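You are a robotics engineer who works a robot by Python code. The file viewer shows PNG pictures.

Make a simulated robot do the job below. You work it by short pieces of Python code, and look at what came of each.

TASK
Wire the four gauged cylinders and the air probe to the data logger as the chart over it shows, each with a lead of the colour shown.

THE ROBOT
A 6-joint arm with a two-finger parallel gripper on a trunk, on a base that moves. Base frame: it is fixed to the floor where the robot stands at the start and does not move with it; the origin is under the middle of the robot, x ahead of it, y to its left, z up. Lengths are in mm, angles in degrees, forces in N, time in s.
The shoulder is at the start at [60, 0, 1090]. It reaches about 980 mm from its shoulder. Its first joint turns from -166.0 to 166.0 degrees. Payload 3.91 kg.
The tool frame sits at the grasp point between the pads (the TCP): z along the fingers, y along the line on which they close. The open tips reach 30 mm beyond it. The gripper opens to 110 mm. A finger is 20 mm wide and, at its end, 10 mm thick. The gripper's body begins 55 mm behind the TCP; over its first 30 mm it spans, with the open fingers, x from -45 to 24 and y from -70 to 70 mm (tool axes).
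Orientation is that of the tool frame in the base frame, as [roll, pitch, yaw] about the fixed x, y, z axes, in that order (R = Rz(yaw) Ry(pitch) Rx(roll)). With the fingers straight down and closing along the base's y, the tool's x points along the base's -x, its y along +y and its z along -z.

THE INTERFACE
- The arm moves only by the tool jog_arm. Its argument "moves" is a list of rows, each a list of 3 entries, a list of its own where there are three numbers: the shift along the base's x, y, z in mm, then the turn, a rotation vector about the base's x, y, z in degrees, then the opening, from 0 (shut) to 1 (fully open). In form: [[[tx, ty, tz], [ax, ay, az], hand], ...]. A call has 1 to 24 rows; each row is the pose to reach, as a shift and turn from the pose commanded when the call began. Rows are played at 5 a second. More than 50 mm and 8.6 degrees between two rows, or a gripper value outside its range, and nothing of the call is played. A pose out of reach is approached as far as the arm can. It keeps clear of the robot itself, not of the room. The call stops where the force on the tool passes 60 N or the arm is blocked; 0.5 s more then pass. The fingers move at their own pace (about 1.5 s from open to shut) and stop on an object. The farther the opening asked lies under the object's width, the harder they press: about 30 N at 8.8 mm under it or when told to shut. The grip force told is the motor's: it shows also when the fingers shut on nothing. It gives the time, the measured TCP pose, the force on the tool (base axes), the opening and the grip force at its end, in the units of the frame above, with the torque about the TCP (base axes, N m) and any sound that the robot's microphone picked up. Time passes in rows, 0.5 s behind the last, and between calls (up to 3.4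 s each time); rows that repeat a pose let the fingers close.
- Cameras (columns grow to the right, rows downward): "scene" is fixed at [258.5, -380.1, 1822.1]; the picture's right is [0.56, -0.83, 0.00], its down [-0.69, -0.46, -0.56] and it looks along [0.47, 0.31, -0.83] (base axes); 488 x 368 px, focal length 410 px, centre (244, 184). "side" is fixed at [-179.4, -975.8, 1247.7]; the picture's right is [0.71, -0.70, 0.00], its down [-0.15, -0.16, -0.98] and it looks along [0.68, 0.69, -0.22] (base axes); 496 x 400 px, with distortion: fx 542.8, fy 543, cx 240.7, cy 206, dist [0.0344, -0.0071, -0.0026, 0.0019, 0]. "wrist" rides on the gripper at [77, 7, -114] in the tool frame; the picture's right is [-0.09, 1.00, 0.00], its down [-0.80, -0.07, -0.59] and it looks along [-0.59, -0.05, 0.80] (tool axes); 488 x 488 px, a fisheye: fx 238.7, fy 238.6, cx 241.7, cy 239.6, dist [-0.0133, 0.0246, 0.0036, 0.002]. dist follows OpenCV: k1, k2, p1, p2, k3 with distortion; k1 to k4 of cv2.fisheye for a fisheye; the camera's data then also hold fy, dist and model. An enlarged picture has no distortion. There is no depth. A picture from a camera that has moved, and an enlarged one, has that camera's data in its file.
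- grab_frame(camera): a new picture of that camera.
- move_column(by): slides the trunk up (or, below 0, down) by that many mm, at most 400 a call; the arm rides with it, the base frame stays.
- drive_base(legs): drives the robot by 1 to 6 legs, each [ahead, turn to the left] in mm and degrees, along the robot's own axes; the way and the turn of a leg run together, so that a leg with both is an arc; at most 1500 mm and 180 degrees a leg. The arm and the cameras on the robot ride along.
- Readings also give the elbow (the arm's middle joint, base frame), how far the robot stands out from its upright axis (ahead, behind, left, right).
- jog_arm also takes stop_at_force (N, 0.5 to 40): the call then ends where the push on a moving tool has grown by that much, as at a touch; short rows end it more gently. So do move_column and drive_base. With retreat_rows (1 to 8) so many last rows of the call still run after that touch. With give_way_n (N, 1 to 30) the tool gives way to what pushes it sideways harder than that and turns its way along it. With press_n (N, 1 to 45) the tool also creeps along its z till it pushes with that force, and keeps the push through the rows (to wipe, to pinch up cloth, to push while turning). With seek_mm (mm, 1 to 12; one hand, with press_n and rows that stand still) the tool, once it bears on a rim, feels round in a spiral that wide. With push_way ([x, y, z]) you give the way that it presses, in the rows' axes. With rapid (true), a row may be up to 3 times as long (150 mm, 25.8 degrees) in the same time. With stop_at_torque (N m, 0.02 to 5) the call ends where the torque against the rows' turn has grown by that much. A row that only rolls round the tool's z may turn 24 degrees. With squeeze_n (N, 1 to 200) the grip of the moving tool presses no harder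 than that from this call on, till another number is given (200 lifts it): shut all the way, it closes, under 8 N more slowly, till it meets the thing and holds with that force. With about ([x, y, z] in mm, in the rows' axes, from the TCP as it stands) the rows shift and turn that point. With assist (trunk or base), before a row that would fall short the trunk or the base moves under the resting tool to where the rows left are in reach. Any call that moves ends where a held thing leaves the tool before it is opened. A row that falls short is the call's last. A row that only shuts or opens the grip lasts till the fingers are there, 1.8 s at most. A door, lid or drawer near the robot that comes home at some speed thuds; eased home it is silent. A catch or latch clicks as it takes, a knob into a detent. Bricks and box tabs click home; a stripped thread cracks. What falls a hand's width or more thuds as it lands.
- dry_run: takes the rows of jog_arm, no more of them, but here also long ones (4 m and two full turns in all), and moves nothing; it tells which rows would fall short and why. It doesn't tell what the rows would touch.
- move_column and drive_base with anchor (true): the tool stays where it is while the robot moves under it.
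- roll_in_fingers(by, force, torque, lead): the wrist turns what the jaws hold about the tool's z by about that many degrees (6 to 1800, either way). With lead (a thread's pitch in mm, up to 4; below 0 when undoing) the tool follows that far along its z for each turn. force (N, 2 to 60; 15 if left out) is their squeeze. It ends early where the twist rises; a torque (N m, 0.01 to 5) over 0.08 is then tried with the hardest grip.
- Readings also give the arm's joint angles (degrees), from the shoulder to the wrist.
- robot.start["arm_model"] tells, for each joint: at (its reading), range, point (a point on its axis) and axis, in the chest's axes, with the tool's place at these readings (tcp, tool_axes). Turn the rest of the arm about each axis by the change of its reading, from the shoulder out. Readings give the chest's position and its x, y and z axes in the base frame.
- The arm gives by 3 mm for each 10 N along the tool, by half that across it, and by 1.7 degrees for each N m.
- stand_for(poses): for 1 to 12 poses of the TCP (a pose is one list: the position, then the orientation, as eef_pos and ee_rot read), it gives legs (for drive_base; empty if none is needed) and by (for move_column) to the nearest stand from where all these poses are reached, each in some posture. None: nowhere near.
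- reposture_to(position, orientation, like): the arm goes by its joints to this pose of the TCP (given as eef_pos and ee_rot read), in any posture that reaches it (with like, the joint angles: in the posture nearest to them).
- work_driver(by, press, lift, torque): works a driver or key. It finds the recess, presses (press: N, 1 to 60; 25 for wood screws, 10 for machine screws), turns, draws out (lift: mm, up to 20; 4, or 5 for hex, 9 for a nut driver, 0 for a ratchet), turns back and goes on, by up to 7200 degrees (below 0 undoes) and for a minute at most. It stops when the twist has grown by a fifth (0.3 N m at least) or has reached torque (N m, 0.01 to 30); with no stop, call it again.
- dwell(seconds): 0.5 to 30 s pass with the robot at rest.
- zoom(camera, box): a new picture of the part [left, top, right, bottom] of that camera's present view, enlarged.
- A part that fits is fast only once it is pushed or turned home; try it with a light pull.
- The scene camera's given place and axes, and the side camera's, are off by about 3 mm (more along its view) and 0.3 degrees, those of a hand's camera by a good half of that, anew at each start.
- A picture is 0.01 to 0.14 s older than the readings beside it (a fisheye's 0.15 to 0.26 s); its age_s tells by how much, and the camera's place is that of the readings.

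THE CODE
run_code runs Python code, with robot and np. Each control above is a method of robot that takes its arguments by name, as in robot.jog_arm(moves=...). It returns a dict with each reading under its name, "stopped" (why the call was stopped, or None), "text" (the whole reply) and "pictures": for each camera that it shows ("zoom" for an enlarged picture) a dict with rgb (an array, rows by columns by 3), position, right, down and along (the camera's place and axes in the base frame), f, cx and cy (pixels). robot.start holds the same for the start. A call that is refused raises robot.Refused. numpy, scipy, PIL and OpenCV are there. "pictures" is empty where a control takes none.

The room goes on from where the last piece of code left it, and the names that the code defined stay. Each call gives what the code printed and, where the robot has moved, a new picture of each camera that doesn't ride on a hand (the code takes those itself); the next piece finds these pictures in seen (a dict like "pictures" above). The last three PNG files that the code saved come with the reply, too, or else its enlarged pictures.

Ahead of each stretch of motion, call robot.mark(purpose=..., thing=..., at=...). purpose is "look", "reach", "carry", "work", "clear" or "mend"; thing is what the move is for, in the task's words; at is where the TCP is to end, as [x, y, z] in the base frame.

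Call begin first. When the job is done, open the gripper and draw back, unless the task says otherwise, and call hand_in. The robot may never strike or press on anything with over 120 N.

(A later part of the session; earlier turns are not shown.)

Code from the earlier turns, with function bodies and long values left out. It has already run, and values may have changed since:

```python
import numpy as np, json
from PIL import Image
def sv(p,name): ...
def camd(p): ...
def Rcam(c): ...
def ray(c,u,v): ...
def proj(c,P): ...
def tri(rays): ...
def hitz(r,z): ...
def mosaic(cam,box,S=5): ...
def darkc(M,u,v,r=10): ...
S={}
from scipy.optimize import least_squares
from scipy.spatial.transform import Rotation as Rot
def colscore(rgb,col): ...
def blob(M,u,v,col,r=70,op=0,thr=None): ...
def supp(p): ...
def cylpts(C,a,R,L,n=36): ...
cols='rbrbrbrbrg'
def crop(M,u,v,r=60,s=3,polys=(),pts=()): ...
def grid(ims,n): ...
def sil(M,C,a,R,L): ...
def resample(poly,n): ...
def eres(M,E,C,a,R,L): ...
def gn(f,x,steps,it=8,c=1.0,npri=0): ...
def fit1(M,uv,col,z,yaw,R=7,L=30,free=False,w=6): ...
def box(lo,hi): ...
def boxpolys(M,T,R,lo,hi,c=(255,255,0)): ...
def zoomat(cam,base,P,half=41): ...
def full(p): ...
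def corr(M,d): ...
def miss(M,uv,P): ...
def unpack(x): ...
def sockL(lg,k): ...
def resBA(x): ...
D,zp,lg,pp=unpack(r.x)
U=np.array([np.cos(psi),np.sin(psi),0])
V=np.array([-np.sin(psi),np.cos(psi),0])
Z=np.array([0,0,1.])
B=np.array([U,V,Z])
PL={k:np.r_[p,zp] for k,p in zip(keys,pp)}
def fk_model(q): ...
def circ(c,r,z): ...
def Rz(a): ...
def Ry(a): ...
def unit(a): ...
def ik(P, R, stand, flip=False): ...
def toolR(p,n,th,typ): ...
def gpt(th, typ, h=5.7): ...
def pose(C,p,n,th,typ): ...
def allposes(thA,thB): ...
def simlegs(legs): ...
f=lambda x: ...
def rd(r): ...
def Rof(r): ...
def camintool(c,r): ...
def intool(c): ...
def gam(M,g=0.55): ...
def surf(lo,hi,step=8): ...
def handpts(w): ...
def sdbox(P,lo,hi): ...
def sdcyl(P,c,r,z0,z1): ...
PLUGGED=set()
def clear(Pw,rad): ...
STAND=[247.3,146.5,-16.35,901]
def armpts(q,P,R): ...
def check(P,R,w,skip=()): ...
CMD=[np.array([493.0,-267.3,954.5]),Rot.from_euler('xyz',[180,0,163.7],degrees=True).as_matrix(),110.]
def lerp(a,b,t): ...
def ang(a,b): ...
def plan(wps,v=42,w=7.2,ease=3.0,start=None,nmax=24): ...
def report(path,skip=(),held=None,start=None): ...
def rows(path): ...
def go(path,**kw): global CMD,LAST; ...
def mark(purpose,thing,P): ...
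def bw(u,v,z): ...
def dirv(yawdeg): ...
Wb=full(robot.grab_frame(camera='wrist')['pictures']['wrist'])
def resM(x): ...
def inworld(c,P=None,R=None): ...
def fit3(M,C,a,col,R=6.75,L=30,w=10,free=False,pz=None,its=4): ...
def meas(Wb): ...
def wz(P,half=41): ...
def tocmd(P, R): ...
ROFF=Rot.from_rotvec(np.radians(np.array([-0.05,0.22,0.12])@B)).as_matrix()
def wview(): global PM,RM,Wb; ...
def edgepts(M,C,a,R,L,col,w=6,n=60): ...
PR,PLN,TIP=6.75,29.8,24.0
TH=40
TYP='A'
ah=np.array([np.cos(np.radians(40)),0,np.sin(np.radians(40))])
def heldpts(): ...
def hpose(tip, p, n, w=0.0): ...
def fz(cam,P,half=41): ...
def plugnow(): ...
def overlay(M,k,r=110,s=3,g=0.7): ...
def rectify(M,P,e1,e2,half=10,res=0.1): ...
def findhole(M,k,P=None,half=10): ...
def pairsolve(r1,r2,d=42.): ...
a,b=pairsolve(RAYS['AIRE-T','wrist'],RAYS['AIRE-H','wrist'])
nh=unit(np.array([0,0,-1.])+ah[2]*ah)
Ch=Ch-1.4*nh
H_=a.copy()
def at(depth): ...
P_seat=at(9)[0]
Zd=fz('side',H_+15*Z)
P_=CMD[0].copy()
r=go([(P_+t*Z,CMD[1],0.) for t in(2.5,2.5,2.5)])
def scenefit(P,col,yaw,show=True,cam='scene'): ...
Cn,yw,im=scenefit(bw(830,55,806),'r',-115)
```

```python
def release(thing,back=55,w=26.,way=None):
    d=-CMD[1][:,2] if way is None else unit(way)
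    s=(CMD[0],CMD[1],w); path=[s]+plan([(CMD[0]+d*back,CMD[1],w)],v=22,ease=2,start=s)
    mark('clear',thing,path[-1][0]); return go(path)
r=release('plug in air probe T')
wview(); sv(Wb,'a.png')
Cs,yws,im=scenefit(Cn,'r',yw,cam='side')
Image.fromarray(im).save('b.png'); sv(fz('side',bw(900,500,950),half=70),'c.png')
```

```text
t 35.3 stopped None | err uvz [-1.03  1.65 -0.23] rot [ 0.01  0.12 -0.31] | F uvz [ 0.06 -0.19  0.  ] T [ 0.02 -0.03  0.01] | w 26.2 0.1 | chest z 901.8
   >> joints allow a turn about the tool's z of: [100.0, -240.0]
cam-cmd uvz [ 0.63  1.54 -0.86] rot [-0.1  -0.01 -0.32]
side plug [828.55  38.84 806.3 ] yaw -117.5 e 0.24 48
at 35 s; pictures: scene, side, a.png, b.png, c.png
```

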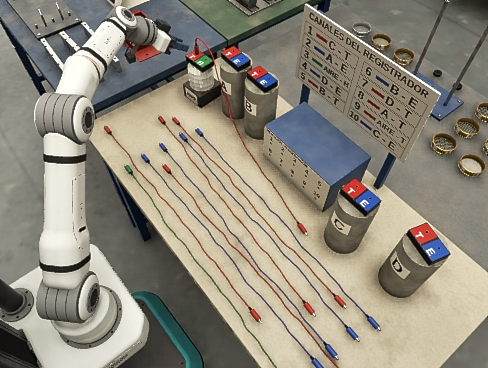

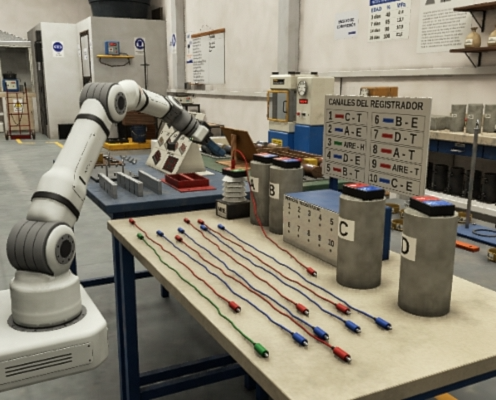

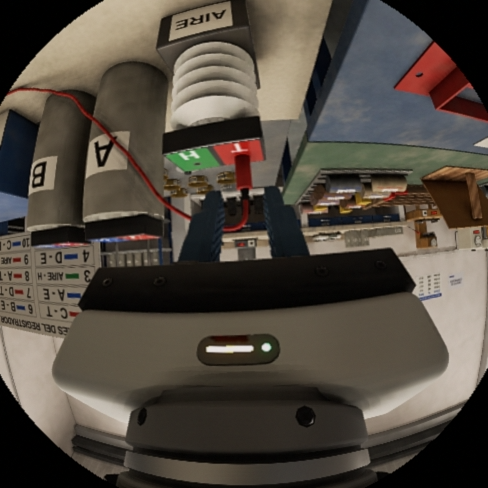

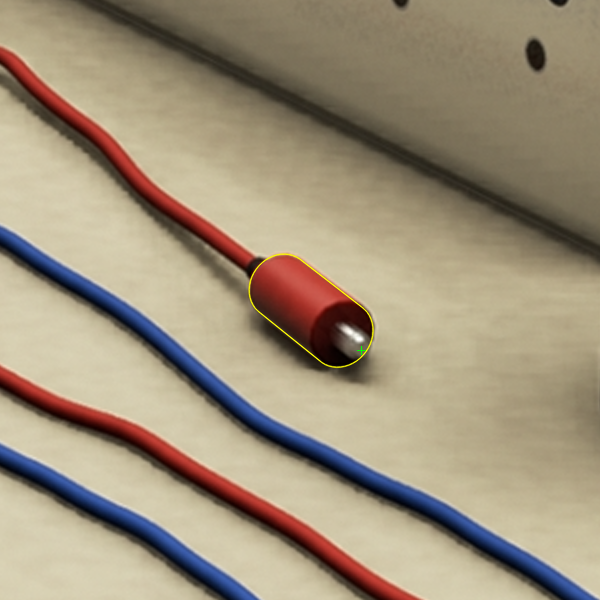

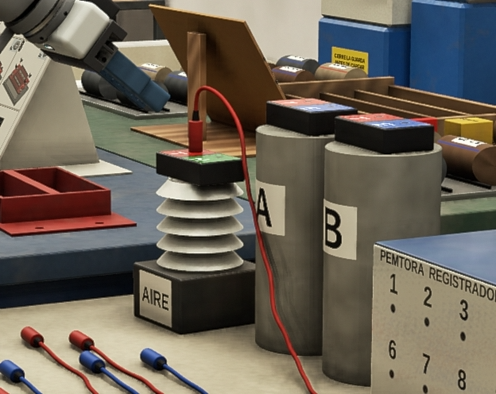

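```python
ZP=806.3; HG=6.2
def gpose(C,p,th,typ,back=4.5,w=26.):
    R=toolR(p,Z,th,typ); return (C-back*p-R@gpt(th,typ,HG)[0],ROFF.T@R,w)
def reachplan(C,yaw,th,typ,vias,w=26.,up=35,v=44,wr=7.6):
    p=dirv(yaw); g=gpose(C,p,th,typ,w=w); pre=(g[0]+up*Z-8*p,g[1],w)
    s0=tuple(CMD); wps=[]
    for pos,t in vias: wps.append((pos,lerp(s0,pre,t)[1],w))
    path=plan(wps+[pre],v=v,w=wr); return g,path
off=bw(1,1.5,0)
g,path=reachplan(Cn+off,yw,35,'B',[(bw(790,600,1035),.1),(bw(790,110,930),.9)])
ok=report(path); print(ok)
if ok:
    mark('reach','red lead from AIRE-T, its other plug',g[0]); r=go(path)
    wview(); sv(Wb,'a.png')
    Zp=wz(Cn+off); h=blob(Zp,*proj(Zp,Cn+off)[0],'r',op=35,r=200)
    x,E,e=fit1(Zp,h.mean(0),'r',ZP,np.radians(yw),R=PR,L=PLN,w=10); C=np.r_[x[:2],ZP]; print(B@C,B@(C-Cn),np.degrees(x[2]),e,len(E))
    Image.fromarray(crop(gam(Zp,.7),244,244,r=200,s=2,polys=[(sil(Zp,C,dirv(np.degrees(x[2])),PR,PLN),(255,255,0))],pts=[(q[:2],(0,255,0)) for q in E])).save('b.png')
```

```text
rows 18 step 43 mm 6.9 deg dq max [5. 5. 0. 7. 2. 2. 6.] 
 qmin [-44.  17.   0.  64. -52.  49.  67.] qmax [  5.  37.   0. 101. -39.  66. 114.] 
 clearance {'logger': (10.9, 18), 'plugAIRE-T': (38.5, 1), 'AIRE': (66.0, 3), 'A': (89.7, 5)}
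True
t 39.4 stopped None | err uvz [ 0.22 -0.12 -1.31] rot [-0.15  0.23 -0.23] | F uvz [-0.6   0.54  0.4 ] T [-0.04 -0.01 -0.01] | w 26.2 0.1 | chest z 901.8
   >> joints allow a turn about the tool's z of: [50.0, -280.0]
cam-cmd uvz [-0.82  0.55 -0.77] rot [-0.1   0.34 -0.07]
[830.1   41.16 806.3 ] [0.67 1.02 0.  ] -116.49572497387841 0.2842614212194121 51
at 39 s; pictures: scene, side, a.png, b.png
```

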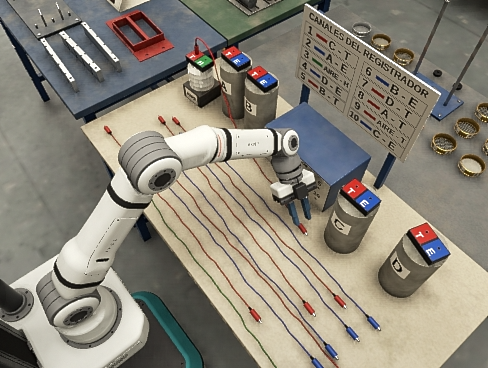

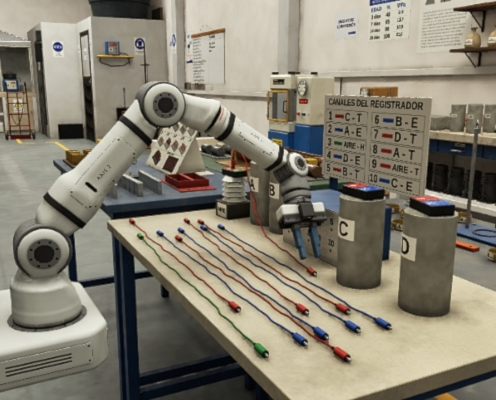

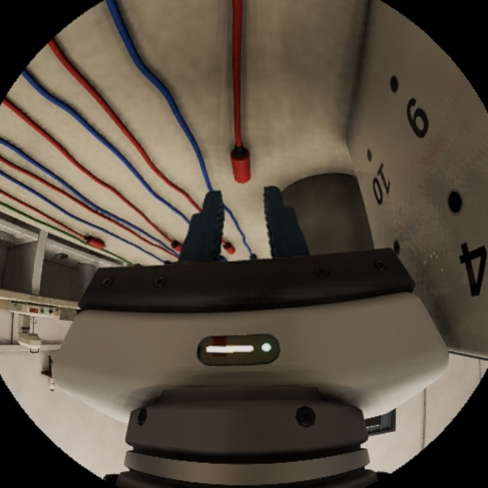

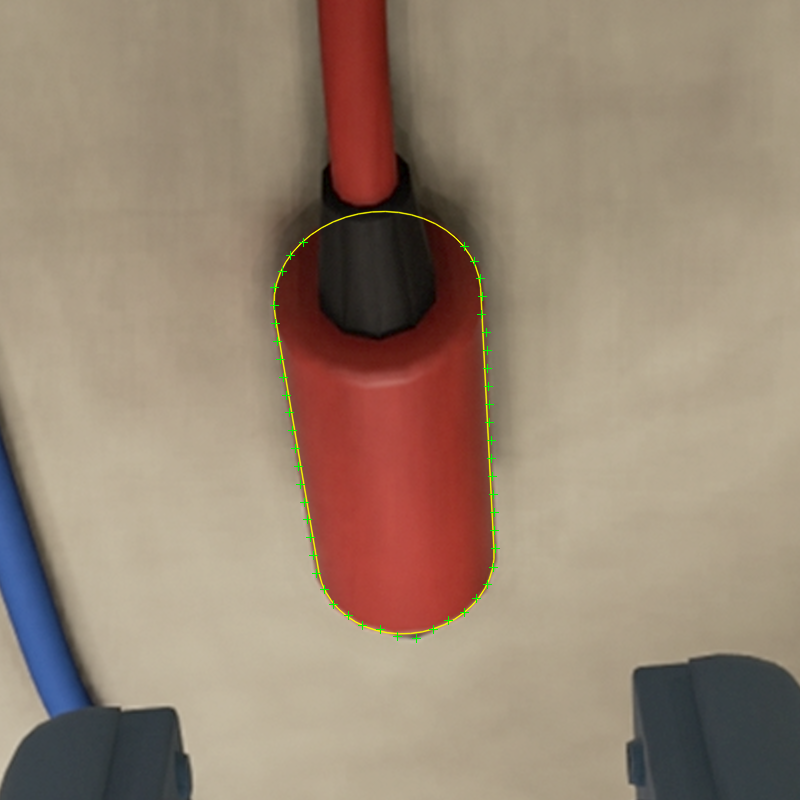

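```python
HG=7.0
def grasp(C,yaw,th,typ,thing,w=None):
    global TH,TYP,ah,Ch,nh,CG
    w=CMD[2] if w is None else w
    p=dirv(yaw); g=gpose(C,p,th,typ,w=w)
    path=plan([(g[0]+14*Z,g[1],w),g],v=13,ease=2)+[g,(g[0],g[1],0.)]
    mark('reach',thing,g[0]); r=go(path)
    TH,TYP=th,typ; R=ROFF@g[1]; ah=R.T@p; nh=R.T@Z; Ch=R.T@(C-g[0]); CG=C
    Ch=Ch-nh*0.3
    wview(); return r
def inhand(col,g=0.7):
    Zh=intool(zoomat('wrist',intool(Wb),Ch))
    return Zh,crop(gam(Zh,g),244,244,r=220,s=2,polys=[(sil(Zh,Ch,ah,PR,PLN),(255,255,0))],pts=[(proj(Zh,Ch+ah*t)[0],(0,255,0)) for t in(TIP,-PLN/2,-25)])
r=grasp(C,np.degrees(x[2]),35,'B','red lead from AIRE-T, its other plug')
Zh,im=inhand('r'); Image.fromarray(im).save('a.png'); print(Ch,ah)
Zd=fz('side',C+10*Z); Cc,aa=plugnow()
Image.fromarray(crop(Zd,*proj(Zd,C+10*Z)[0],r=90,s=4,polys=[(sil(Zd,Cc,aa,PR,PLN),(255,255,0))])).save('b.png')
```

```text
t 41.3 stopped None | err uvz [-0.89  1.13  0.39] rot [-0.33  0.35 -0.34] | F uvz [0.7  0.44 1.6 ] T [-0.    0.01  0.  ] | w 12.3 29.9 | chest z 901.8
   >> mean force: [-0.27, -0.32, 0.72]
   >> joints allow a turn about the tool's z of: [50.0, -280.0]
cam-cmd uvz [-0.54  1.09  0.27] rot [-0.24  0.41 -0.24]
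[ 0.38  0.   28.55] [-0.82 -0.    0.57]
at 41 s; pictures: scene, side, a.png, b.png
```

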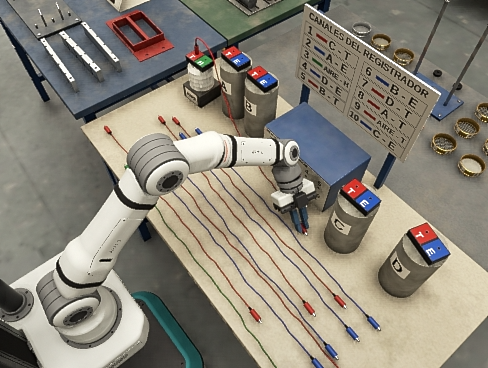

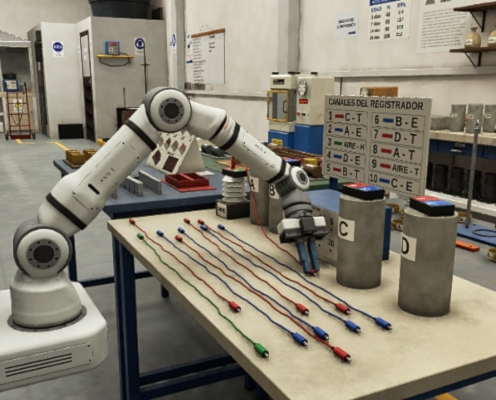

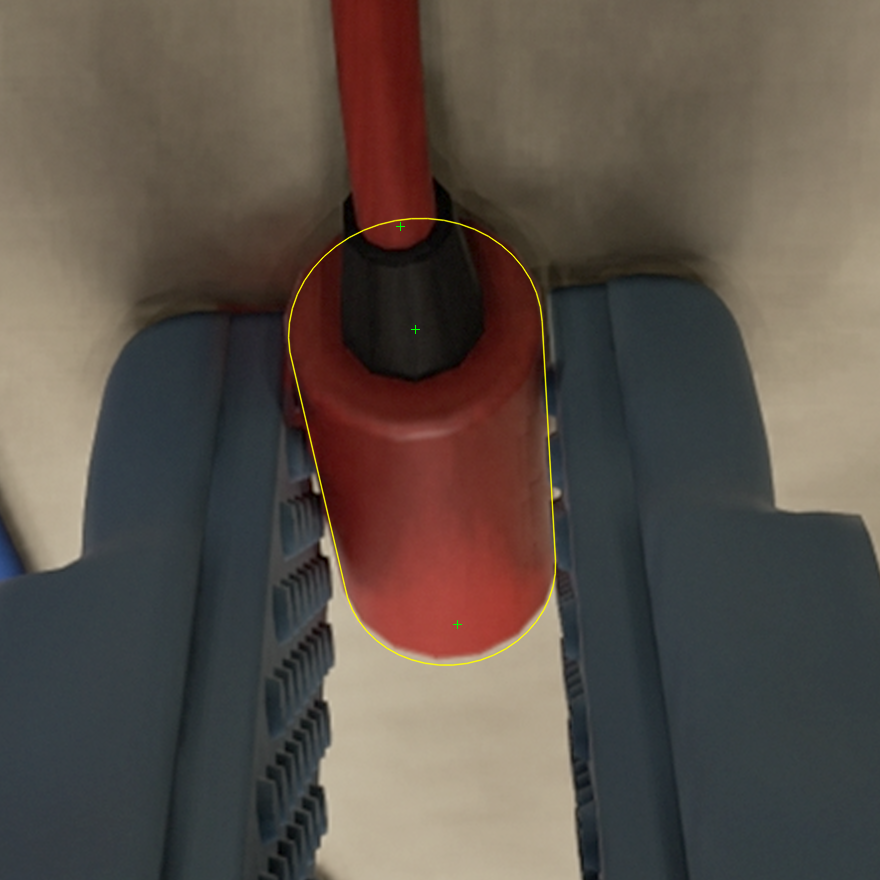

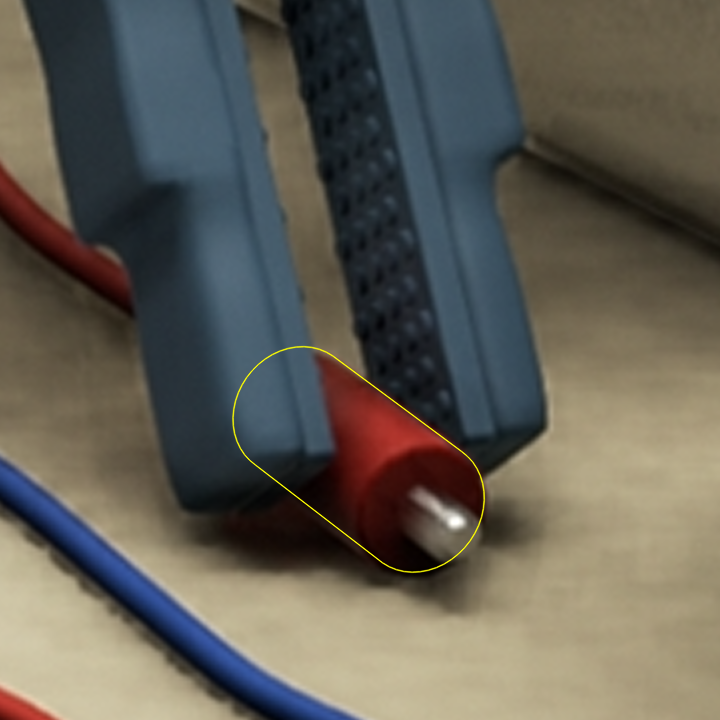

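```python
Ch=Ch-0.3*nh
k=9
for j in range(1,11): S[j]=sockL(lg,j)+bw(0.7,1.0,0)
tgt=hpose(S[k]-18*U,U,Z); s0=(CMD[0],CMD[1],0.)
w1=(CMD[0]+35*Z-8*U,lerp(s0,tgt,.05)[1],0.)
w2=(tgt[0]-35*U+8*Z-15*V,lerp(s0,tgt,.9)[1],0.)
path=plan([w1,w2,tgt],v=22,w=7.4)
ok=report(path,skip=('table',),held=heldpts()); print(ok)
if ok:
    mark('carry','red lead plug to logger channel 9',hpose(S[k]+9*U,U,Z)[0])
    r=go(path); wview(); sv(Wb,'a.png')
    Zs,Zd=fz('scene',S[k]-15*U),fz('side',S[k]-15*U); Zi=wz(S[k]-10*U,half=45)
    Image.fromarray(np.hstack([overlay(Zs,k,r=70,s=5),overlay(Zd,k,r=70,s=5),overlay(Zi,k,r=175,s=2)])).save('b.png')
```

```text
rows 16 step 14 mm 7.7 deg dq max [ 1.  3.  0.  4. 23.  5. 30.] 
 qmin [  5.  20.   0.  87. -50.  11. -33.] qmax [ 12.  39.   0. 114.  26.  63. 116.] 
 clearance {'logger': (12.8, 1), 'held/logger': (17.2, 16), 'held/C': (43.5, 1)}
True
t 44.9 stopped None | err uvz [-0.22 -0.57  0.4 ] rot [ 0.11 -0.08 -0.28] | F uvz [ 0.88 -0.45 -0.1 ] T [-0.02  0.    0.03] | w 12.3 30.1 | chest z 901.8
   >> joints allow a turn about the tool's z of: [210.0, -140.0]
cam-cmd uvz [-0.65  0.88  0.16] rot [-0.05  0.05 -0.27]
at 45 s; pictures: scene, side, a.png
```

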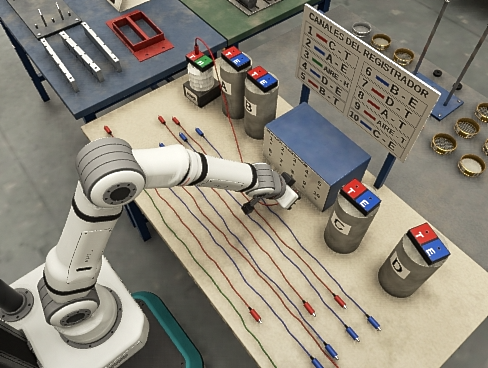

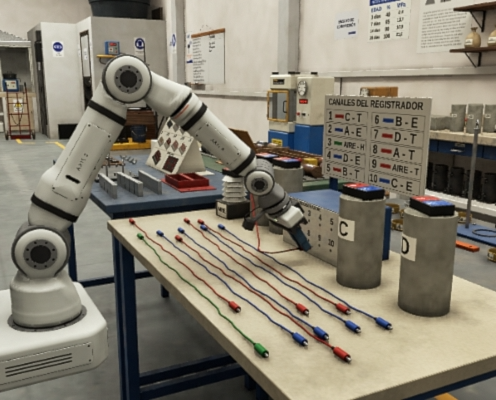

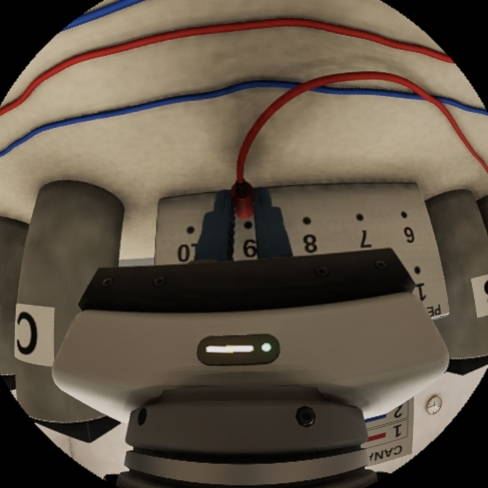

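```python
def logfit(ks,show=False):
    rays={}; ims=[]
    for j in ks:
        ry,Q,c,im=findhole(wz(S[j]),j,half=9); ims.append(im); print(' hole',j,B@(Q-S[j]),round(c,2),end=';')
        if c>0.75: rays[j]=ry
    def f(x):
        out=[]
        for j,(o,d) in rays.items():
            e=S[j]+x[:3]+np.cross(np.radians(x[3])*Z,S[j]-S[k])-o; out.append((e-d*(e@d))/0.15)
        return np.r_[np.concatenate(out),x[:3]/2.0,x[3]/0.3]
    r=least_squares(f,np.zeros(4)); print('\n shift uvz',B@r.x[:3],'yaw %.2f'%r.x[3],'rms %.2f'%(0.15*np.sqrt(np.mean(r.fun[:-4]**2))))
    return S[k]+r.x[:3],ims
H_,ims=logfit([9,10,8,7,6,1])
Image.fromarray(np.hstack([overlay(Zd,k,r=70,s=5),overlay(Zi,k,r=175,s=2)])).save('b.png'); Image.fromarray(np.hstack(ims)).save('c.png')
C,ax_=plugnow(); print('hole - tip',B@(H_-C-ax_*TIP))
```

```text
hole 9 [-0.    1.06  0.53] 0.96; hole 10 [-0.    1.86  0.78] 0.96; hole 8 [-0.    0.58  0.31] 0.96; hole 7 [-0.    0.27 -0.01] 0.95; hole 6 [-0.    0.2  -0.26] 0.95; hole 1 [ 0.    0.46 -0.54] 0.95;
 shift uvz [ 2.47  1.01 -0.53] yaw 0.61 rms 0.06
hole - tip [20.47  1.01 -0.53]
at 45 s; pictures: b.png, c.png
```

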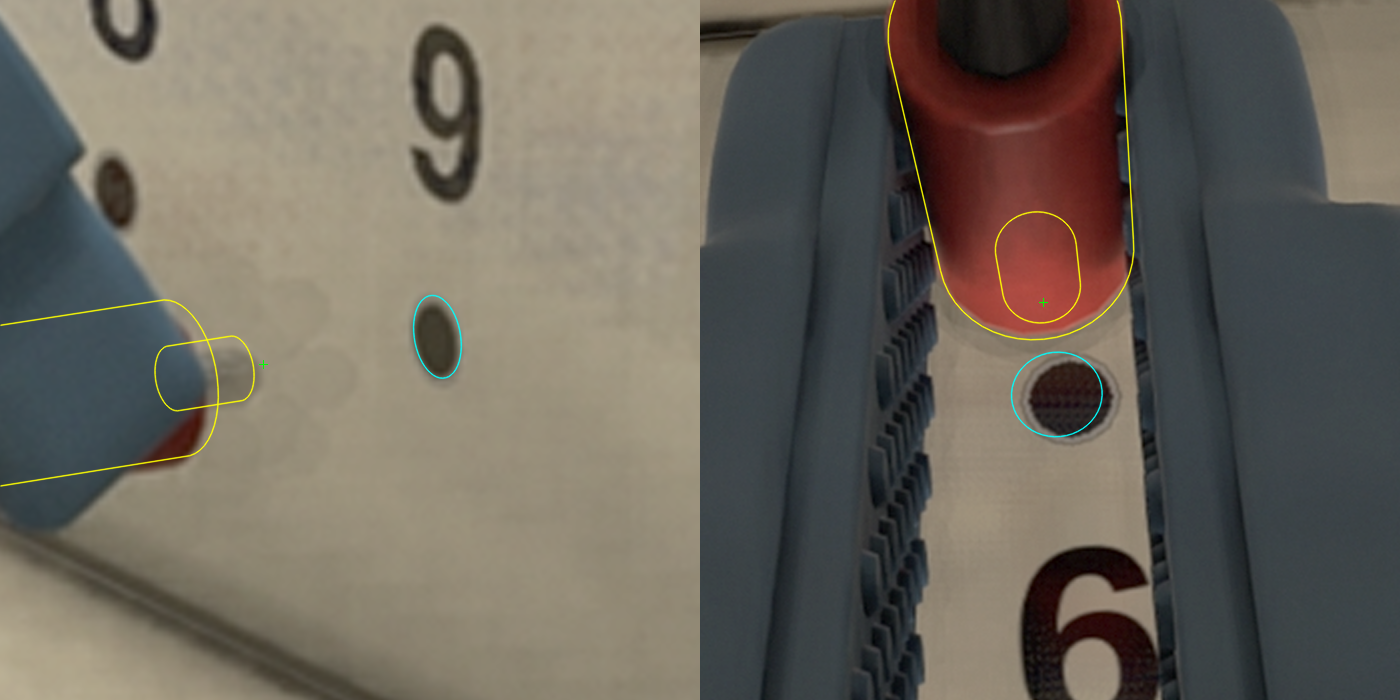

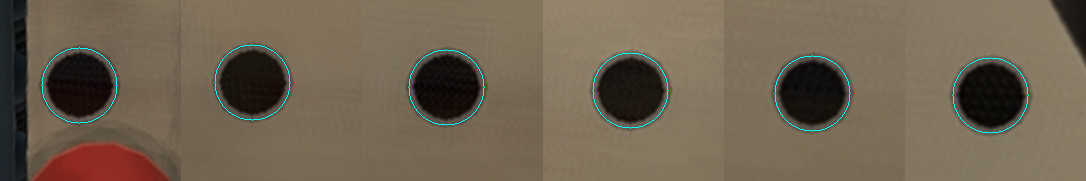

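```python
def insert(d,p,over,thing,fmax=26,step=1.8):
    # d: hole minus pin tip; p: push direction
    global P_seat
    p=unit(p); ax_d=d@p; lat=d-ax_d*p; P0=CMD[0].copy(); R=CMD[1]
    at=lambda t,f=1.:(P0+lat*f+(ax_d+t)*p,R,0.)
    n=max(2,int(np.ceil((ax_d-2)/5)))
    path=[at(-ax_d+(ax_d-2)*(i+1)/n,min(1,(i+1)/(n-1))) for i in range(n)]
    m=int(np.ceil((11+over)/step)); path+=[at(-2+(11+over)*(i+1)/m) for i in range(m)]+[at(9+over)]*2
    P_seat=at(9)[0]; mark('work',thing,P_seat)
    r=go(path,stop_at_force=fmax); print('depth by reading %.1f'%(9+(np.array(r['eef_pos'])-P_seat)@p)); return r
def seatview(k,g=0.7):
    wview(); ax=-U if isinstance(k,int) else Z
    Zi=wz(S[k]+10*ax,half=45); Zd=fz('side',S[k]+15*ax)
    return np.hstack([crop(gam(Zi,g),244,244,r=175,s=2),crop(gam(Zd,.8),*proj(Zd,S[k]+10*ax)[0],r=70,s=5)])
r=insert(bw(20.8,1.0,0.1),U,6.0,'press red lead plug into logger channel 9',fmax=24)
Image.fromarray(seatview(9)).save('a.png')
```

```text
t 48.3 stopped None | err uvz [-7.55 -0.21  1.5 ] rot [-0.21  0.82  0.1 ] | F uvz [-19.64  -0.38   1.6 ] T [ 0.    0.44 -0.03] | w 12.3 29.7 | chest z 900.8
   >> mean force: [-18.36, 6.0, 1.21]
   >> joints allow a turn about the tool's z of: [200.0, -140.0]
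   >> heard: snap
depth by reading 7.4
cam-cmd uvz [-7.79 -0.41  0.55] rot [-0.17  0.86  0.19]
at 48 s; pictures: scene, side, a.png
```

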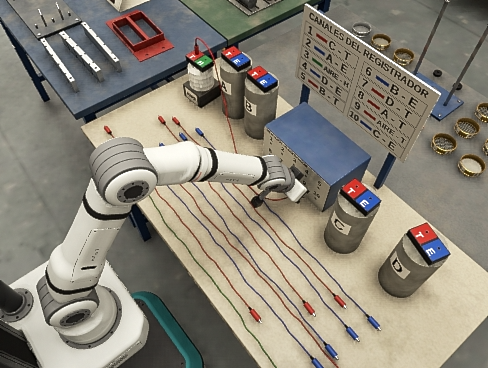

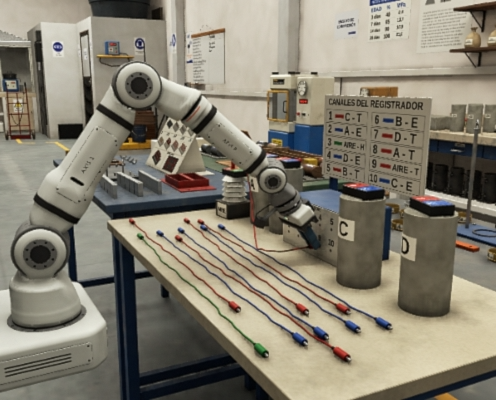

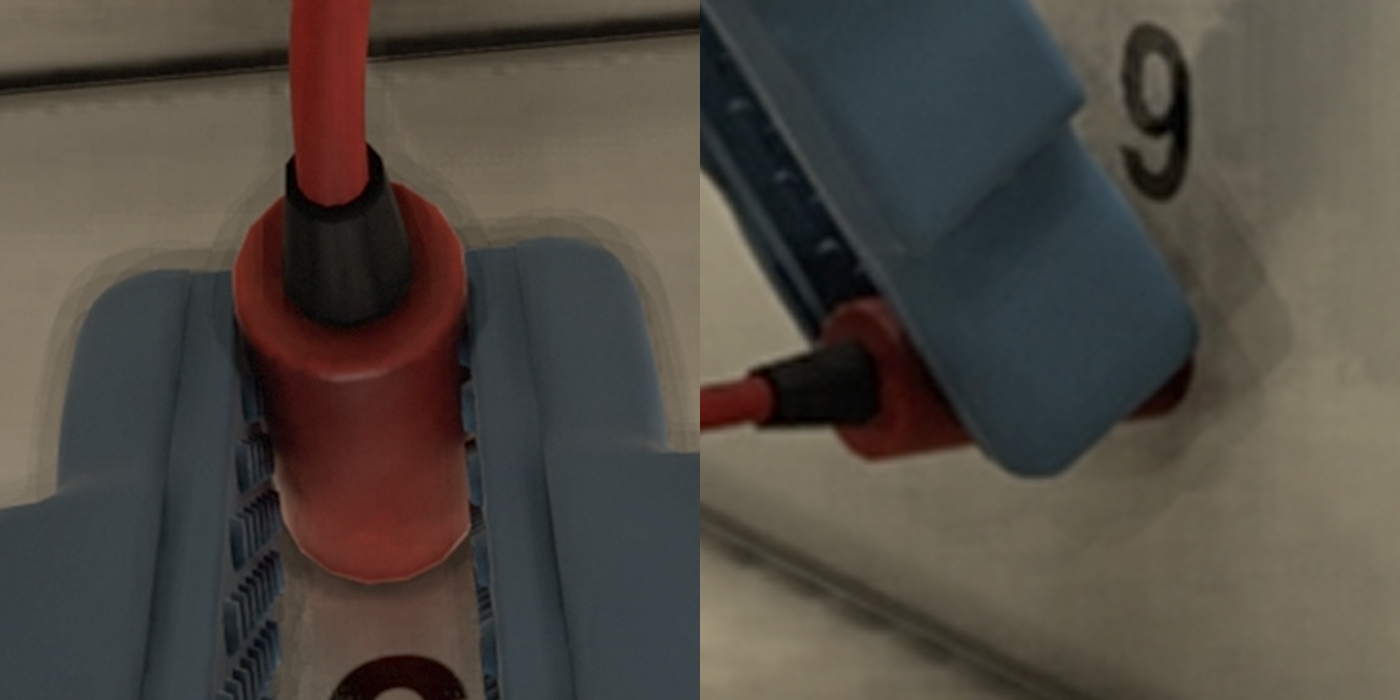

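```python
def pull(p,dist,thing):
    p=unit(p); P0=CMD[0].copy(); n=max(2,int(np.ceil(dist/5)))
    path=[(P0-p*dist*t,CMD[1],0.) for t in list(np.sin(np.linspace(0,1,n+1)[1:]*np.pi/2))+[1,1]]
    mark('work',thing,path[-1][0]); r=go(path)
    f=np.array(r.get('mean force',r['contact_force']))@p
    print('pull %.1f N'%f,'depth by reading %.1f'%(9+(np.array(r['eef_pos'])-P_seat)@p)); return f
f=pull(U,8.3,'light pull on the plug in channel 9')
if f>2.5:
    PLUGGED.add(9); r=release('plug in logger channel 9')
    wview(); sv(Wb,'a.png'); sv(fz('side',S[8]-60*U,half=70),'b.png')
```

```text
t 49.2 stopped None | err uvz [ 0.3  -0.14  1.1 ] rot [-0.21 -0.18  0.09] | F uvz [-0.4   0.92  0.6 ] T [-0.02  0.04 -0.03] | w 12.3 30.3 | chest z 901.8
   >> mean force: [-0.43, -0.01, 0.64]
   >> joints allow a turn about the tool's z of: [200.0, -140.0]
pull -0.4 N depth by reading 7.0
at 49 s; pictures: scene, side
```

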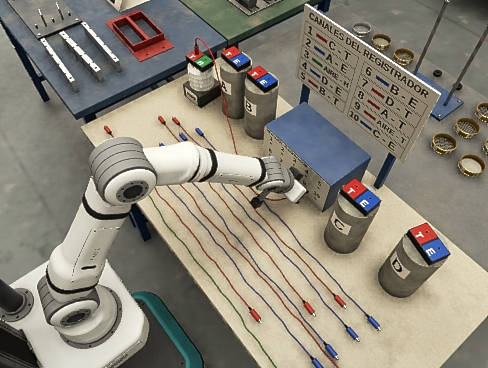

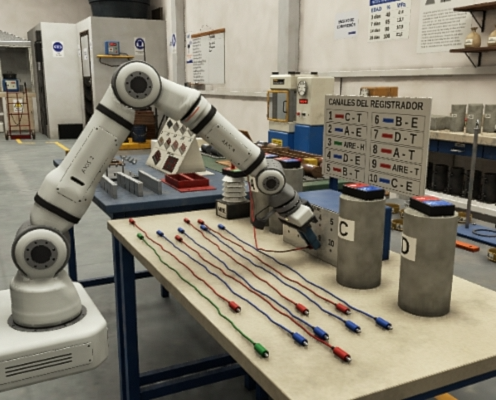

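```python
f=pull(U,2.0,'light pull on the plug in channel 9')
if f>2.5:
    PLUGGED.add(9); r=release('plug in logger channel 9')
    wview(); sv(Wb,'a.png'); sv(fz('side',S[8]-60*U,half=70),'b.png')
```

```text
t 50.1 stopped None | err uvz [ 2.02 -0.24  0.7 ] rot [-0.29 -0.48  0.04] | F uvz [ 4.74 -0.35 -0.3 ] T [-0.04 -0.09 -0.03] | w 12.3 30.0 | chest z 901.8
   >> mean force: [4.05, -2.22, -0.14]
   >> joints allow a turn about the tool's z of: [200.0, -140.0]
pull 4.5 N depth by reading 6.7
t 52.2 stopped None | err uvz [-1.07  1.05  0.66] rot [-0.05 -0.08  0.01] | F uvz [0.89 0.82 0.2 ] T [-0.03  0.01 -0.02] | w 26.6 0.0 | chest z 901.8
   >> joints allow a turn about the tool's z of: [200.0, -150.0]
cam-cmd uvz [-0.86  0.67  0.68] rot [-0.04  0.07  0.04]
at 52 s; pictures: scene, side, a.png, b.png
```

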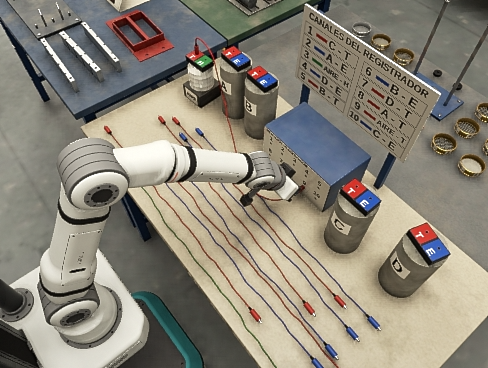

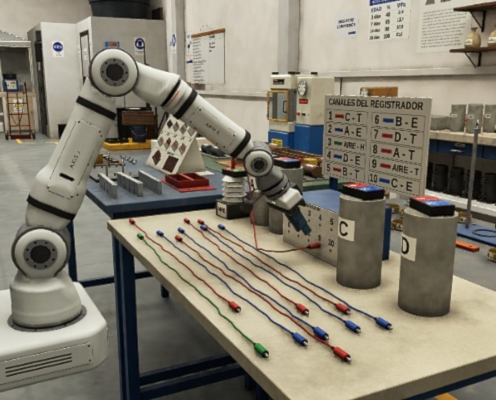

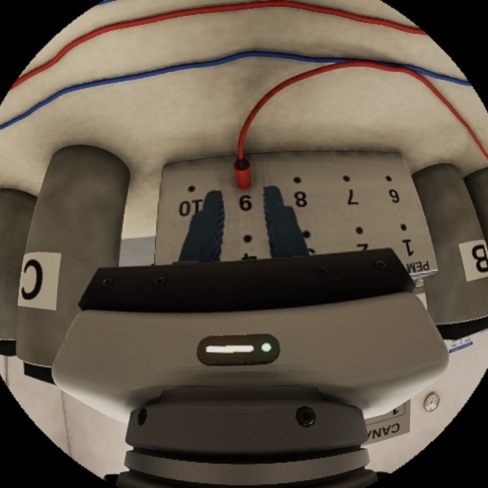

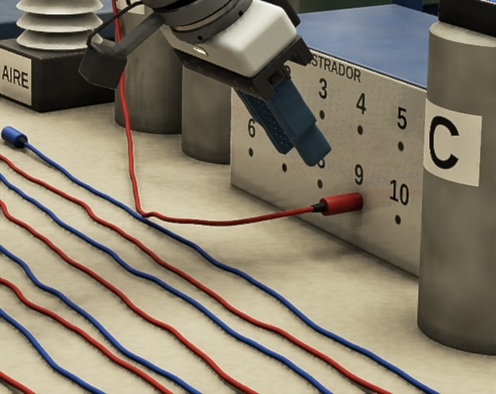

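```python
def R_from_wrist(P,qw,R0):
    Rw=Rz(qw[0])@Ry(qw[1])@Rz(qw[2]); R=R0
    for _ in range(40):
        q=ik(P,R,STAND)
        if q is None: return R
        Rn=Rz(STAND[2]-q[0])@Ry(q[1]+q[3])@Rw
        if ang(R,Rn)<0.01: return Rn
        R=lerp((P,R,0),(P,Rn,0),.7)[1]
    return R
def plan2(wps,v=42,w=7.2,ease=3.0,start=None,nmax=24):
    s0=tuple(start or CMD); s1=wps[-1]
    q0,q1=ik(s0[0],s0[1],STAND)[4:],ik(s1[0],s1[1],STAND)[4:]
    X=[np.r_[s0[0],q0,s0[2]]]
    for P,R,o in wps: X.append(np.r_[P,(q0+(q1-q0)*R) if np.isscalar(R) else ik(P,R,STAND)[4:],o])
    X=np.array(X)
    for _ in range(4):
        if len(X)<3: break
        new=[X[0]]
        for i in range(len(X)-1):
            if i>0: new.append(.75*X[i]+.25*X[i+1])
            if i<len(X)-2: new.append(.25*X[i]+.75*X[i+1])
        X=np.array(new+[X[-1]])
    Y=[X[0]]
    for a,b in zip(X,X[1:]):
        n=max(1,int(max(np.linalg.norm(b[:3]-a[:3])/15,np.abs(b[3:6]-a[3:6]).max()/3))); Y+=[a+(b-a)*(i+1)/n for i in range(n)]
    pts=[s0]
    for y in Y[1:-1]: pts.append((y[:3],R_from_wrist(y[:3],y[3:6],pts[-1][1]),y[6]))
    pts.append(tuple(s1))
    s=np.r_[0,np.cumsum([max(np.linalg.norm(b[0]-a[0])/v,ang(a[1],b[1])/w,1e-6) for a,b in zip(pts,pts[1:])])]
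    n=int(np.ceil(s[-1]+min(ease,max(1,s[-1]*1.5))-1)); n=max(1,min(n,nmax))
    kk=np.arange(n)+.5; sp=np.minimum(1,np.minimum(kk+.3,n-kk+.1)/ease); tt=np.cumsum(sp)/sp.sum()*s[-1]
    out=[]
    for t in tt:
        i=min(np.searchsorted(s,t,side='right')-1,len(pts)-2); out.append(lerp(pts[i],pts[i+1],(t-s[i])/(s[i+1]-s[i])))
    return out
def reachplan(C,yaw,th,typ,vias,w=26.,up=35,v=44,wr=7.6):
    p=dirv(yaw); g=gpose(C,p,th,typ,w=w); pre=(g[0]+up*Z-8*p,g[1],w)
    return g,plan2([(pos,t,w) for pos,t in vias]+[pre],v=v,w=wr)
ROFF=Rot.from_rotvec(np.radians(np.array([-0.12,0.15,-0.1])@B)).as_matrix()
def survey(key,yaw=None,P=None):
    P=PL[key] if P is None else P
    yaw=(72 if key[1]=='L' else -108) if yaw is None else yaw
    C,y,im=scenefit(P,cols[key[0]-1],yaw); print(' moved',B@(C-PL[key])); PL[key]=C; return C,y,im
Cn,yw,im=survey((2,'R')); Image.fromarray(im).save('a.png')
g,path=reachplan(Cn+bw(.7,.5,0),yw,35,'B',[(bw(760,90,905),.25),(bw(745,-190,900),.9)])
ok=report(path); print(ok)
```

```text
scene plug [ 790.61 -256.86  806.3 ] yaw -109.5 e 0.11 56
 moved [ 0.77 -0.22  0.38]
rows 15 step 35 mm 7.9 deg dq max [2. 5. 0. 6. 5. 3. 9.] 
 qmin [ 12.  14.   0.  77. -40.  19. -26.] qmax [ 33.  42.   0. 113.  18.  50.  83.] 
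 clearance {'C': (12.4, 15), 'plug9': (36.6, 1), 'table': (71.6, 6)}
True
at 52 s; pictures: a.png
```

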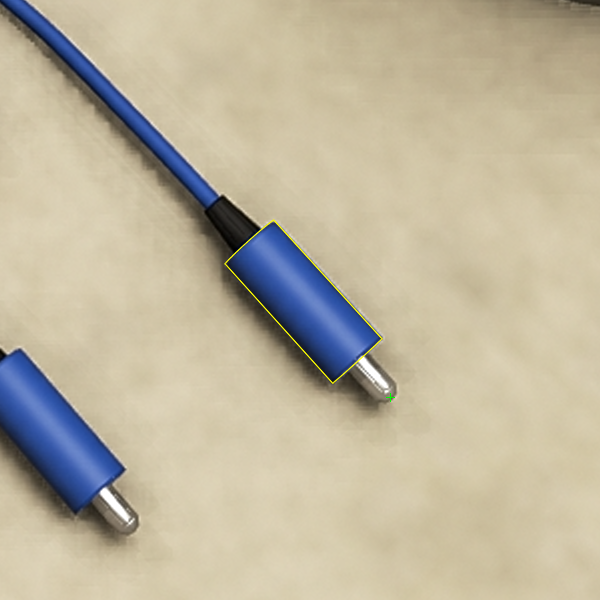

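```python
def wristfit(C,yaw,col):
    wview(); Zp=wz(C); x=np.r_[C[:2],np.radians(yaw)]
    x,E,e=fit1(Zp,proj(Zp,C)[0],col,ZP,np.radians(yaw),R=PR,L=PLN,w=14)
    x,E,e=fit1(Zp,proj(Zp,np.r_[x[:2],ZP])[0],col,ZP,x[2],R=PR,L=PLN,w=7)
    C2=np.r_[x[:2],ZP]; print('wrist plug',B@C2,'diff',B@(C2-C),'yaw %.1f e %.2f n %d'%(np.degrees(x[2]),e,len(E)))
    im=crop(gam(Zp,.7),244,244,r=244,s=1,polys=[(sil(Zp,C2,dirv(np.degrees(x[2])),PR,PLN),(255,255,0))],pts=[(q[:2],(0,255,0)) for q in E])
    Image.fromarray(np.hstack([Wb['rgb'],im])).save('a.png'); return C2,np.degrees(x[2]),e,len(E)
mark('reach','blue lead for channel 6, its right plug',g[0]); r=go(path)
C,yaw,e,n=wristfit(Cn,yw,'b')
```

```text
t 55.7 stopped None | err uvz [-1.78 -0.64 -1.31] rot [-0.12  0.07 -0.22] | F uvz [ 0.22 -0.35 -0.7 ] T [-0.01 -0.01  0.02] | w 26.6 0.1 | chest z 901.8
   >> joints allow a turn about the tool's z of: [80.0, -250.0]
cam-cmd uvz [-1.86 -0.42 -0.32] rot [ 0.06  0.22 -0.23]
wrist plug [ 793.51 -256.18  806.3 ] diff [2.9  0.67 0.  ] yaw -109.0 e 0.32 n 50
at 56 s; pictures: scene, side, a.png
```

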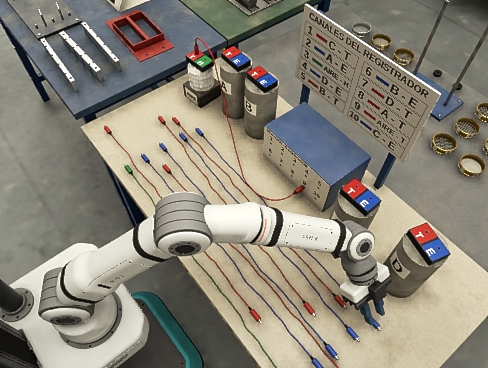

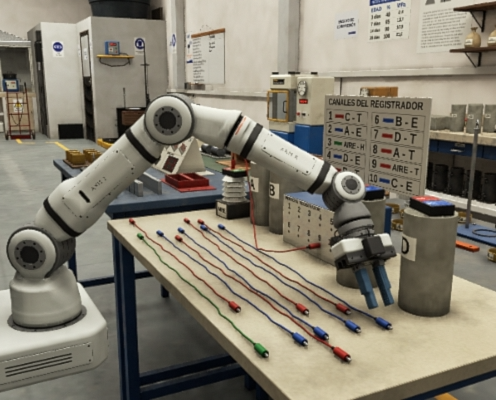

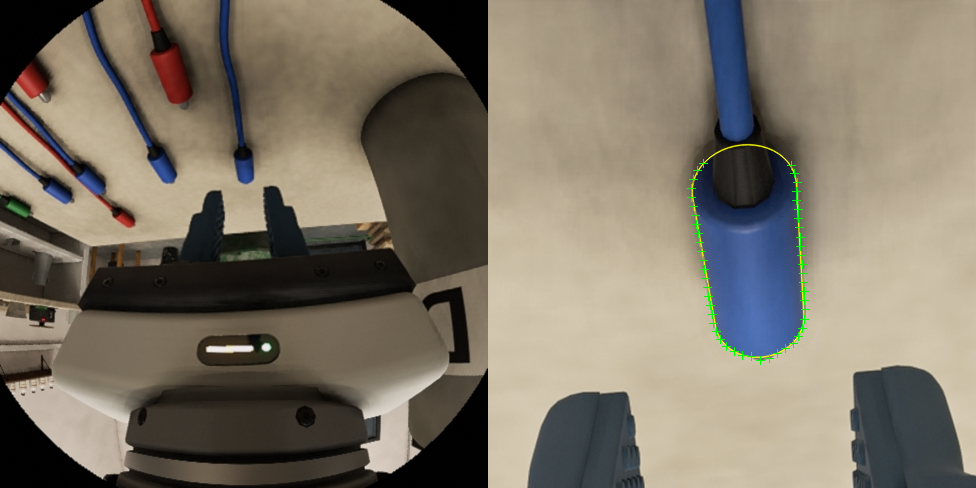

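```python
r=grasp(C,yaw,35,'B','blue lead for channel 6, its right plug')
Zh,im0=inhand('b'); Image.fromarray(im0).save('c.png')
Ch=Ch-0.3*nh
for j in range(1,11): S[j]=sockL(lg,j)+bw(1.0,1.8,-0.2)
k=6
tgt=hpose(S[k]-18*U,U,Z)
path=plan2([(CMD[0]+60*Z-15*U,.03,0.),(bw(760,-70,935),.5,0.),(tgt[0]+bw(-25,-35,50),.95,0.),tgt],v=34,w=7.4)
ok=report(path,skip=('table',),held=heldpts()); print(ok)
def preview(k):
    global Zd,Zi
    wview(); ax=-U if isinstance(k,int) else Z
    Zd=fz('side',S[k]+15*ax); Zi=wz(S[k]+10*ax,half=45)
    Image.fromarray(np.hstack([overlay(Zd,k,r=70,s=5),overlay(Zi,k,r=175,s=2)])).save('b.png'); sv(Wb,'a.png')
if ok and 11.5<r['width']<14:
    mark('carry','blue lead plug to logger channel 6',hpose(S[k]+9*U,U,Z)[0])
    r=go(path); preview(k)
```

```text
t 57.4 stopped None | err uvz [ 0.67 -1.21  0.99] rot [-0.02 -0.02 -0.17] | F uvz [ 0.1   0.03 -0.2 ] T [-0.01 -0.01  0.  ] | w 12.4 30.3 | chest z 901.8
   >> mean force: [0.2, 0.24, 0.02]
   >> joints allow a turn about the tool's z of: [80.0, -250.0]
cam-cmd uvz [-0.78  0.18  0.38] rot [ 0.06  0.18 -0.2 ]
rows 20 step 35 mm 6.7 deg dq max [3. 5. 0. 6. 2. 3. 6.] 
 qmin [ -6.  13.   0.  77. -42.  13.  24.] qmax [ 34.  45.   0. 114. -19.  47.  85.] 
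 clearance {'C': (16.7, 1), 'held/logger': (16.9, 20), 'logger': (31.6, 20), 'held/C': (42.0, 10)}
True
t 61.9 stopped None | err uvz [-1.07  2.17  0.7 ] rot [ 0.04 -0.05 -0.1 ] | F uvz [ 1.48 -0.99 -0.2 ] T [-0.03  0.    0.03] | w 12.7 29.9 | chest z 901.8
   >> joints allow a turn about the tool's z of: [150.0, -200.0]
cam-cmd uvz [0.58 1.55 1.03] rot [-0.07 -0.1  -0.17]
at 62 s; pictures: scene, side, c.png, b.png, a.png
```

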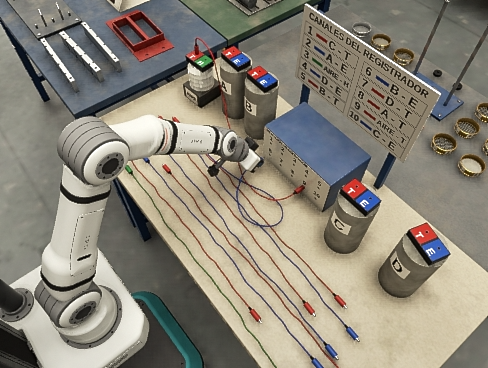

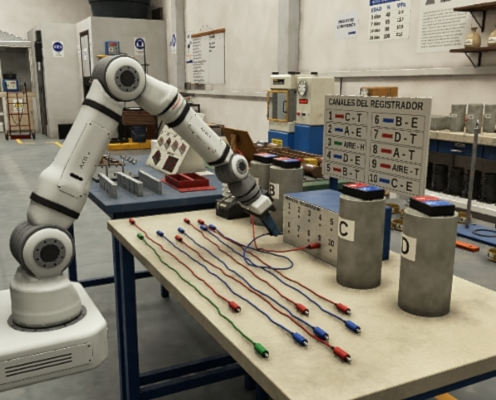

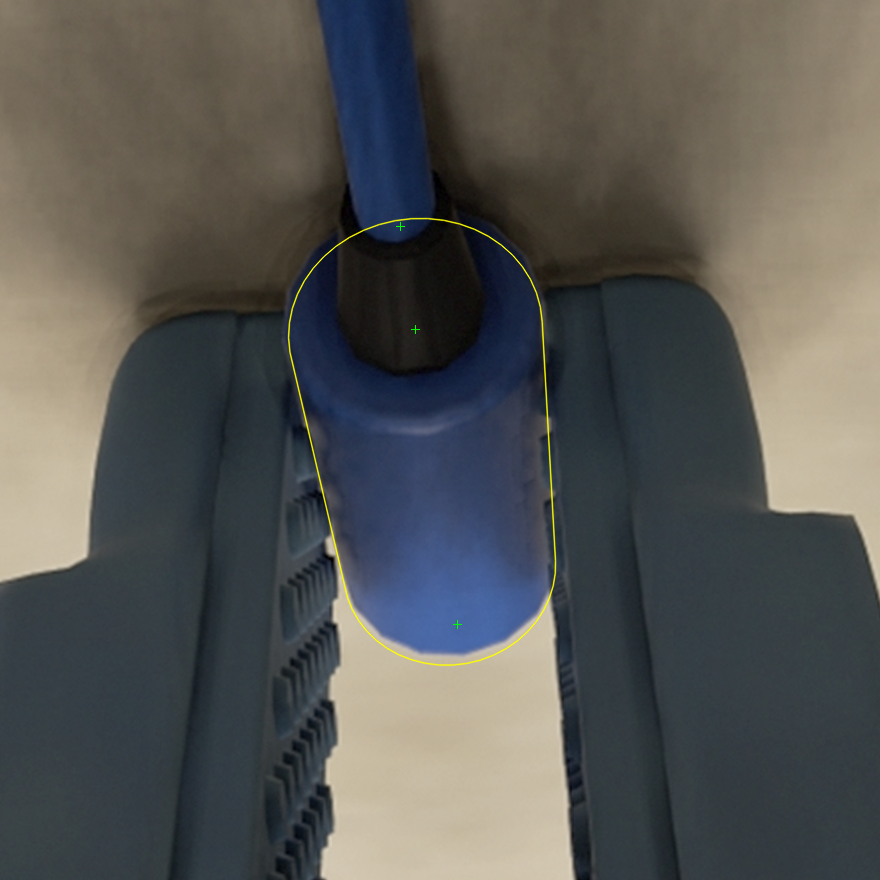

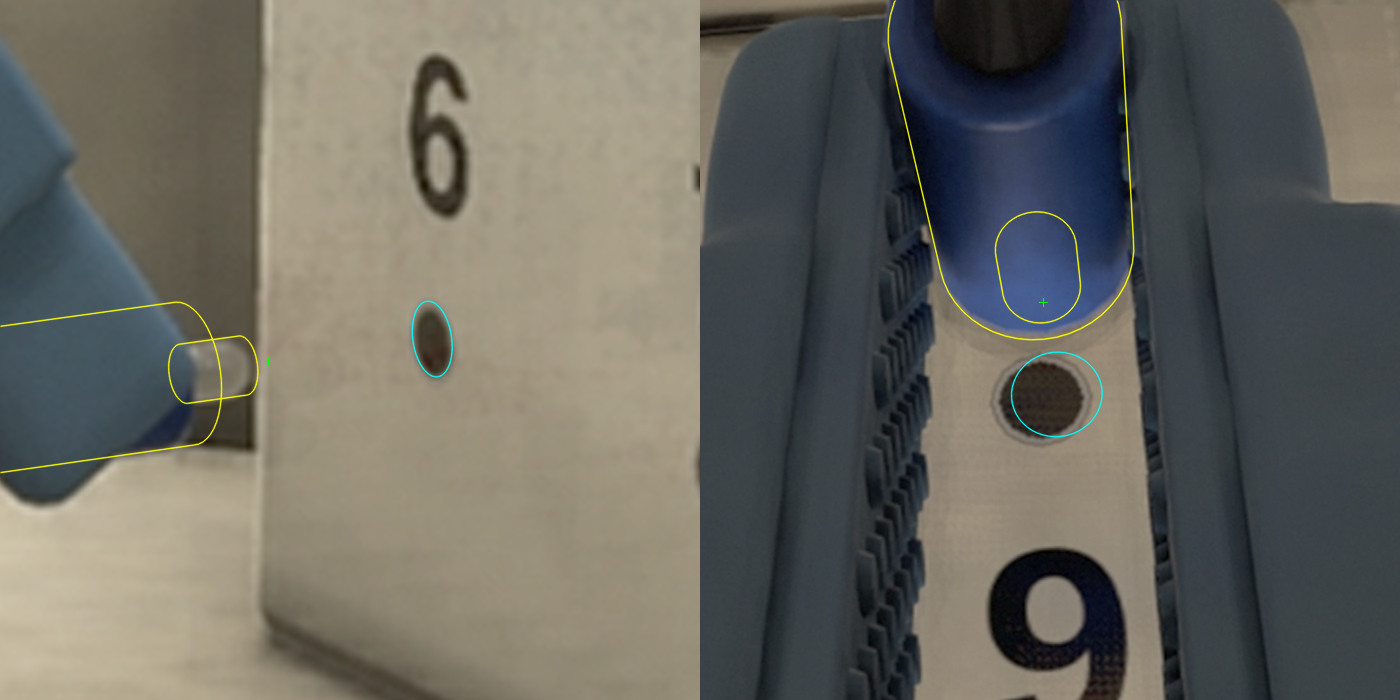

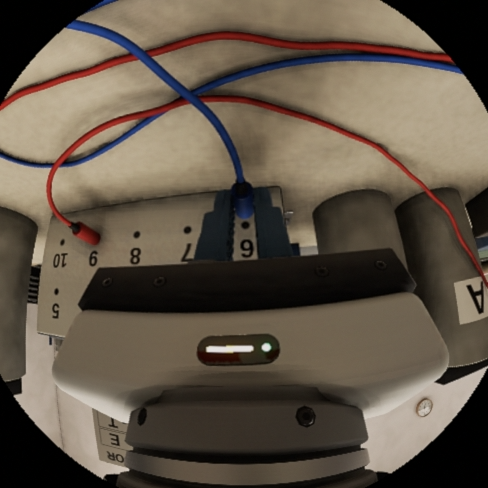

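```python
ry,Q,c,im=findhole(Zi,k,half=9); C_,ax_=plugnow(); d=Q-(C_+ax_*TIP); print(B@d,c)
def heard(r): return 'snap' in r['text']
r=insert(d,U,8.3,'press blue lead plug into logger channel 6',fmax=28)
if heard(r) and not r['stopped']:
    F=-(np.array(r['mean force'])@U)
    f=pull(U,0.43*(F+4.5),'light pull on the plug in channel 6')
Image.fromarray(seatview(k)).save('a.png')
```

```text
[18.   -1.27  0.38] 0.9537250399589539
t 65.5 stopped None | err uvz [-6.34  1.62 -0.29] rot [ 0.04  0.65 -0.1 ] | F uvz [-16.89   3.45   1.3 ] T [0.08 0.28 0.1 ] | w 12.3 29.6 | chest z 901.1
   >> mean force: [-15.25, 8.29, 1.56]
   >> joints allow a turn about the tool's z of: [150.0, -190.0]
   >> heard: snap
depth by reading 11.0
t 66.4 stopped None | err uvz [ 2.43  1.88 -0.19] rot [ 0.12 -0.35 -0.14] | F uvz [3.78 1.96 0.6 ] T [ 0.04 -0.09  0.07] | w 12.3 29.7 | chest z 900.6
   >> mean force: [4.33, 1.02, 0.05]
   >> joints allow a turn about the tool's z of: [150.0, -190.0]
pull 3.8 N depth by reading 10.5
cam-cmd uvz [ 1.06  1.59 -0.27] rot [-0.03 -0.23 -0.14]
at 66 s; pictures: scene, side, a.png
```

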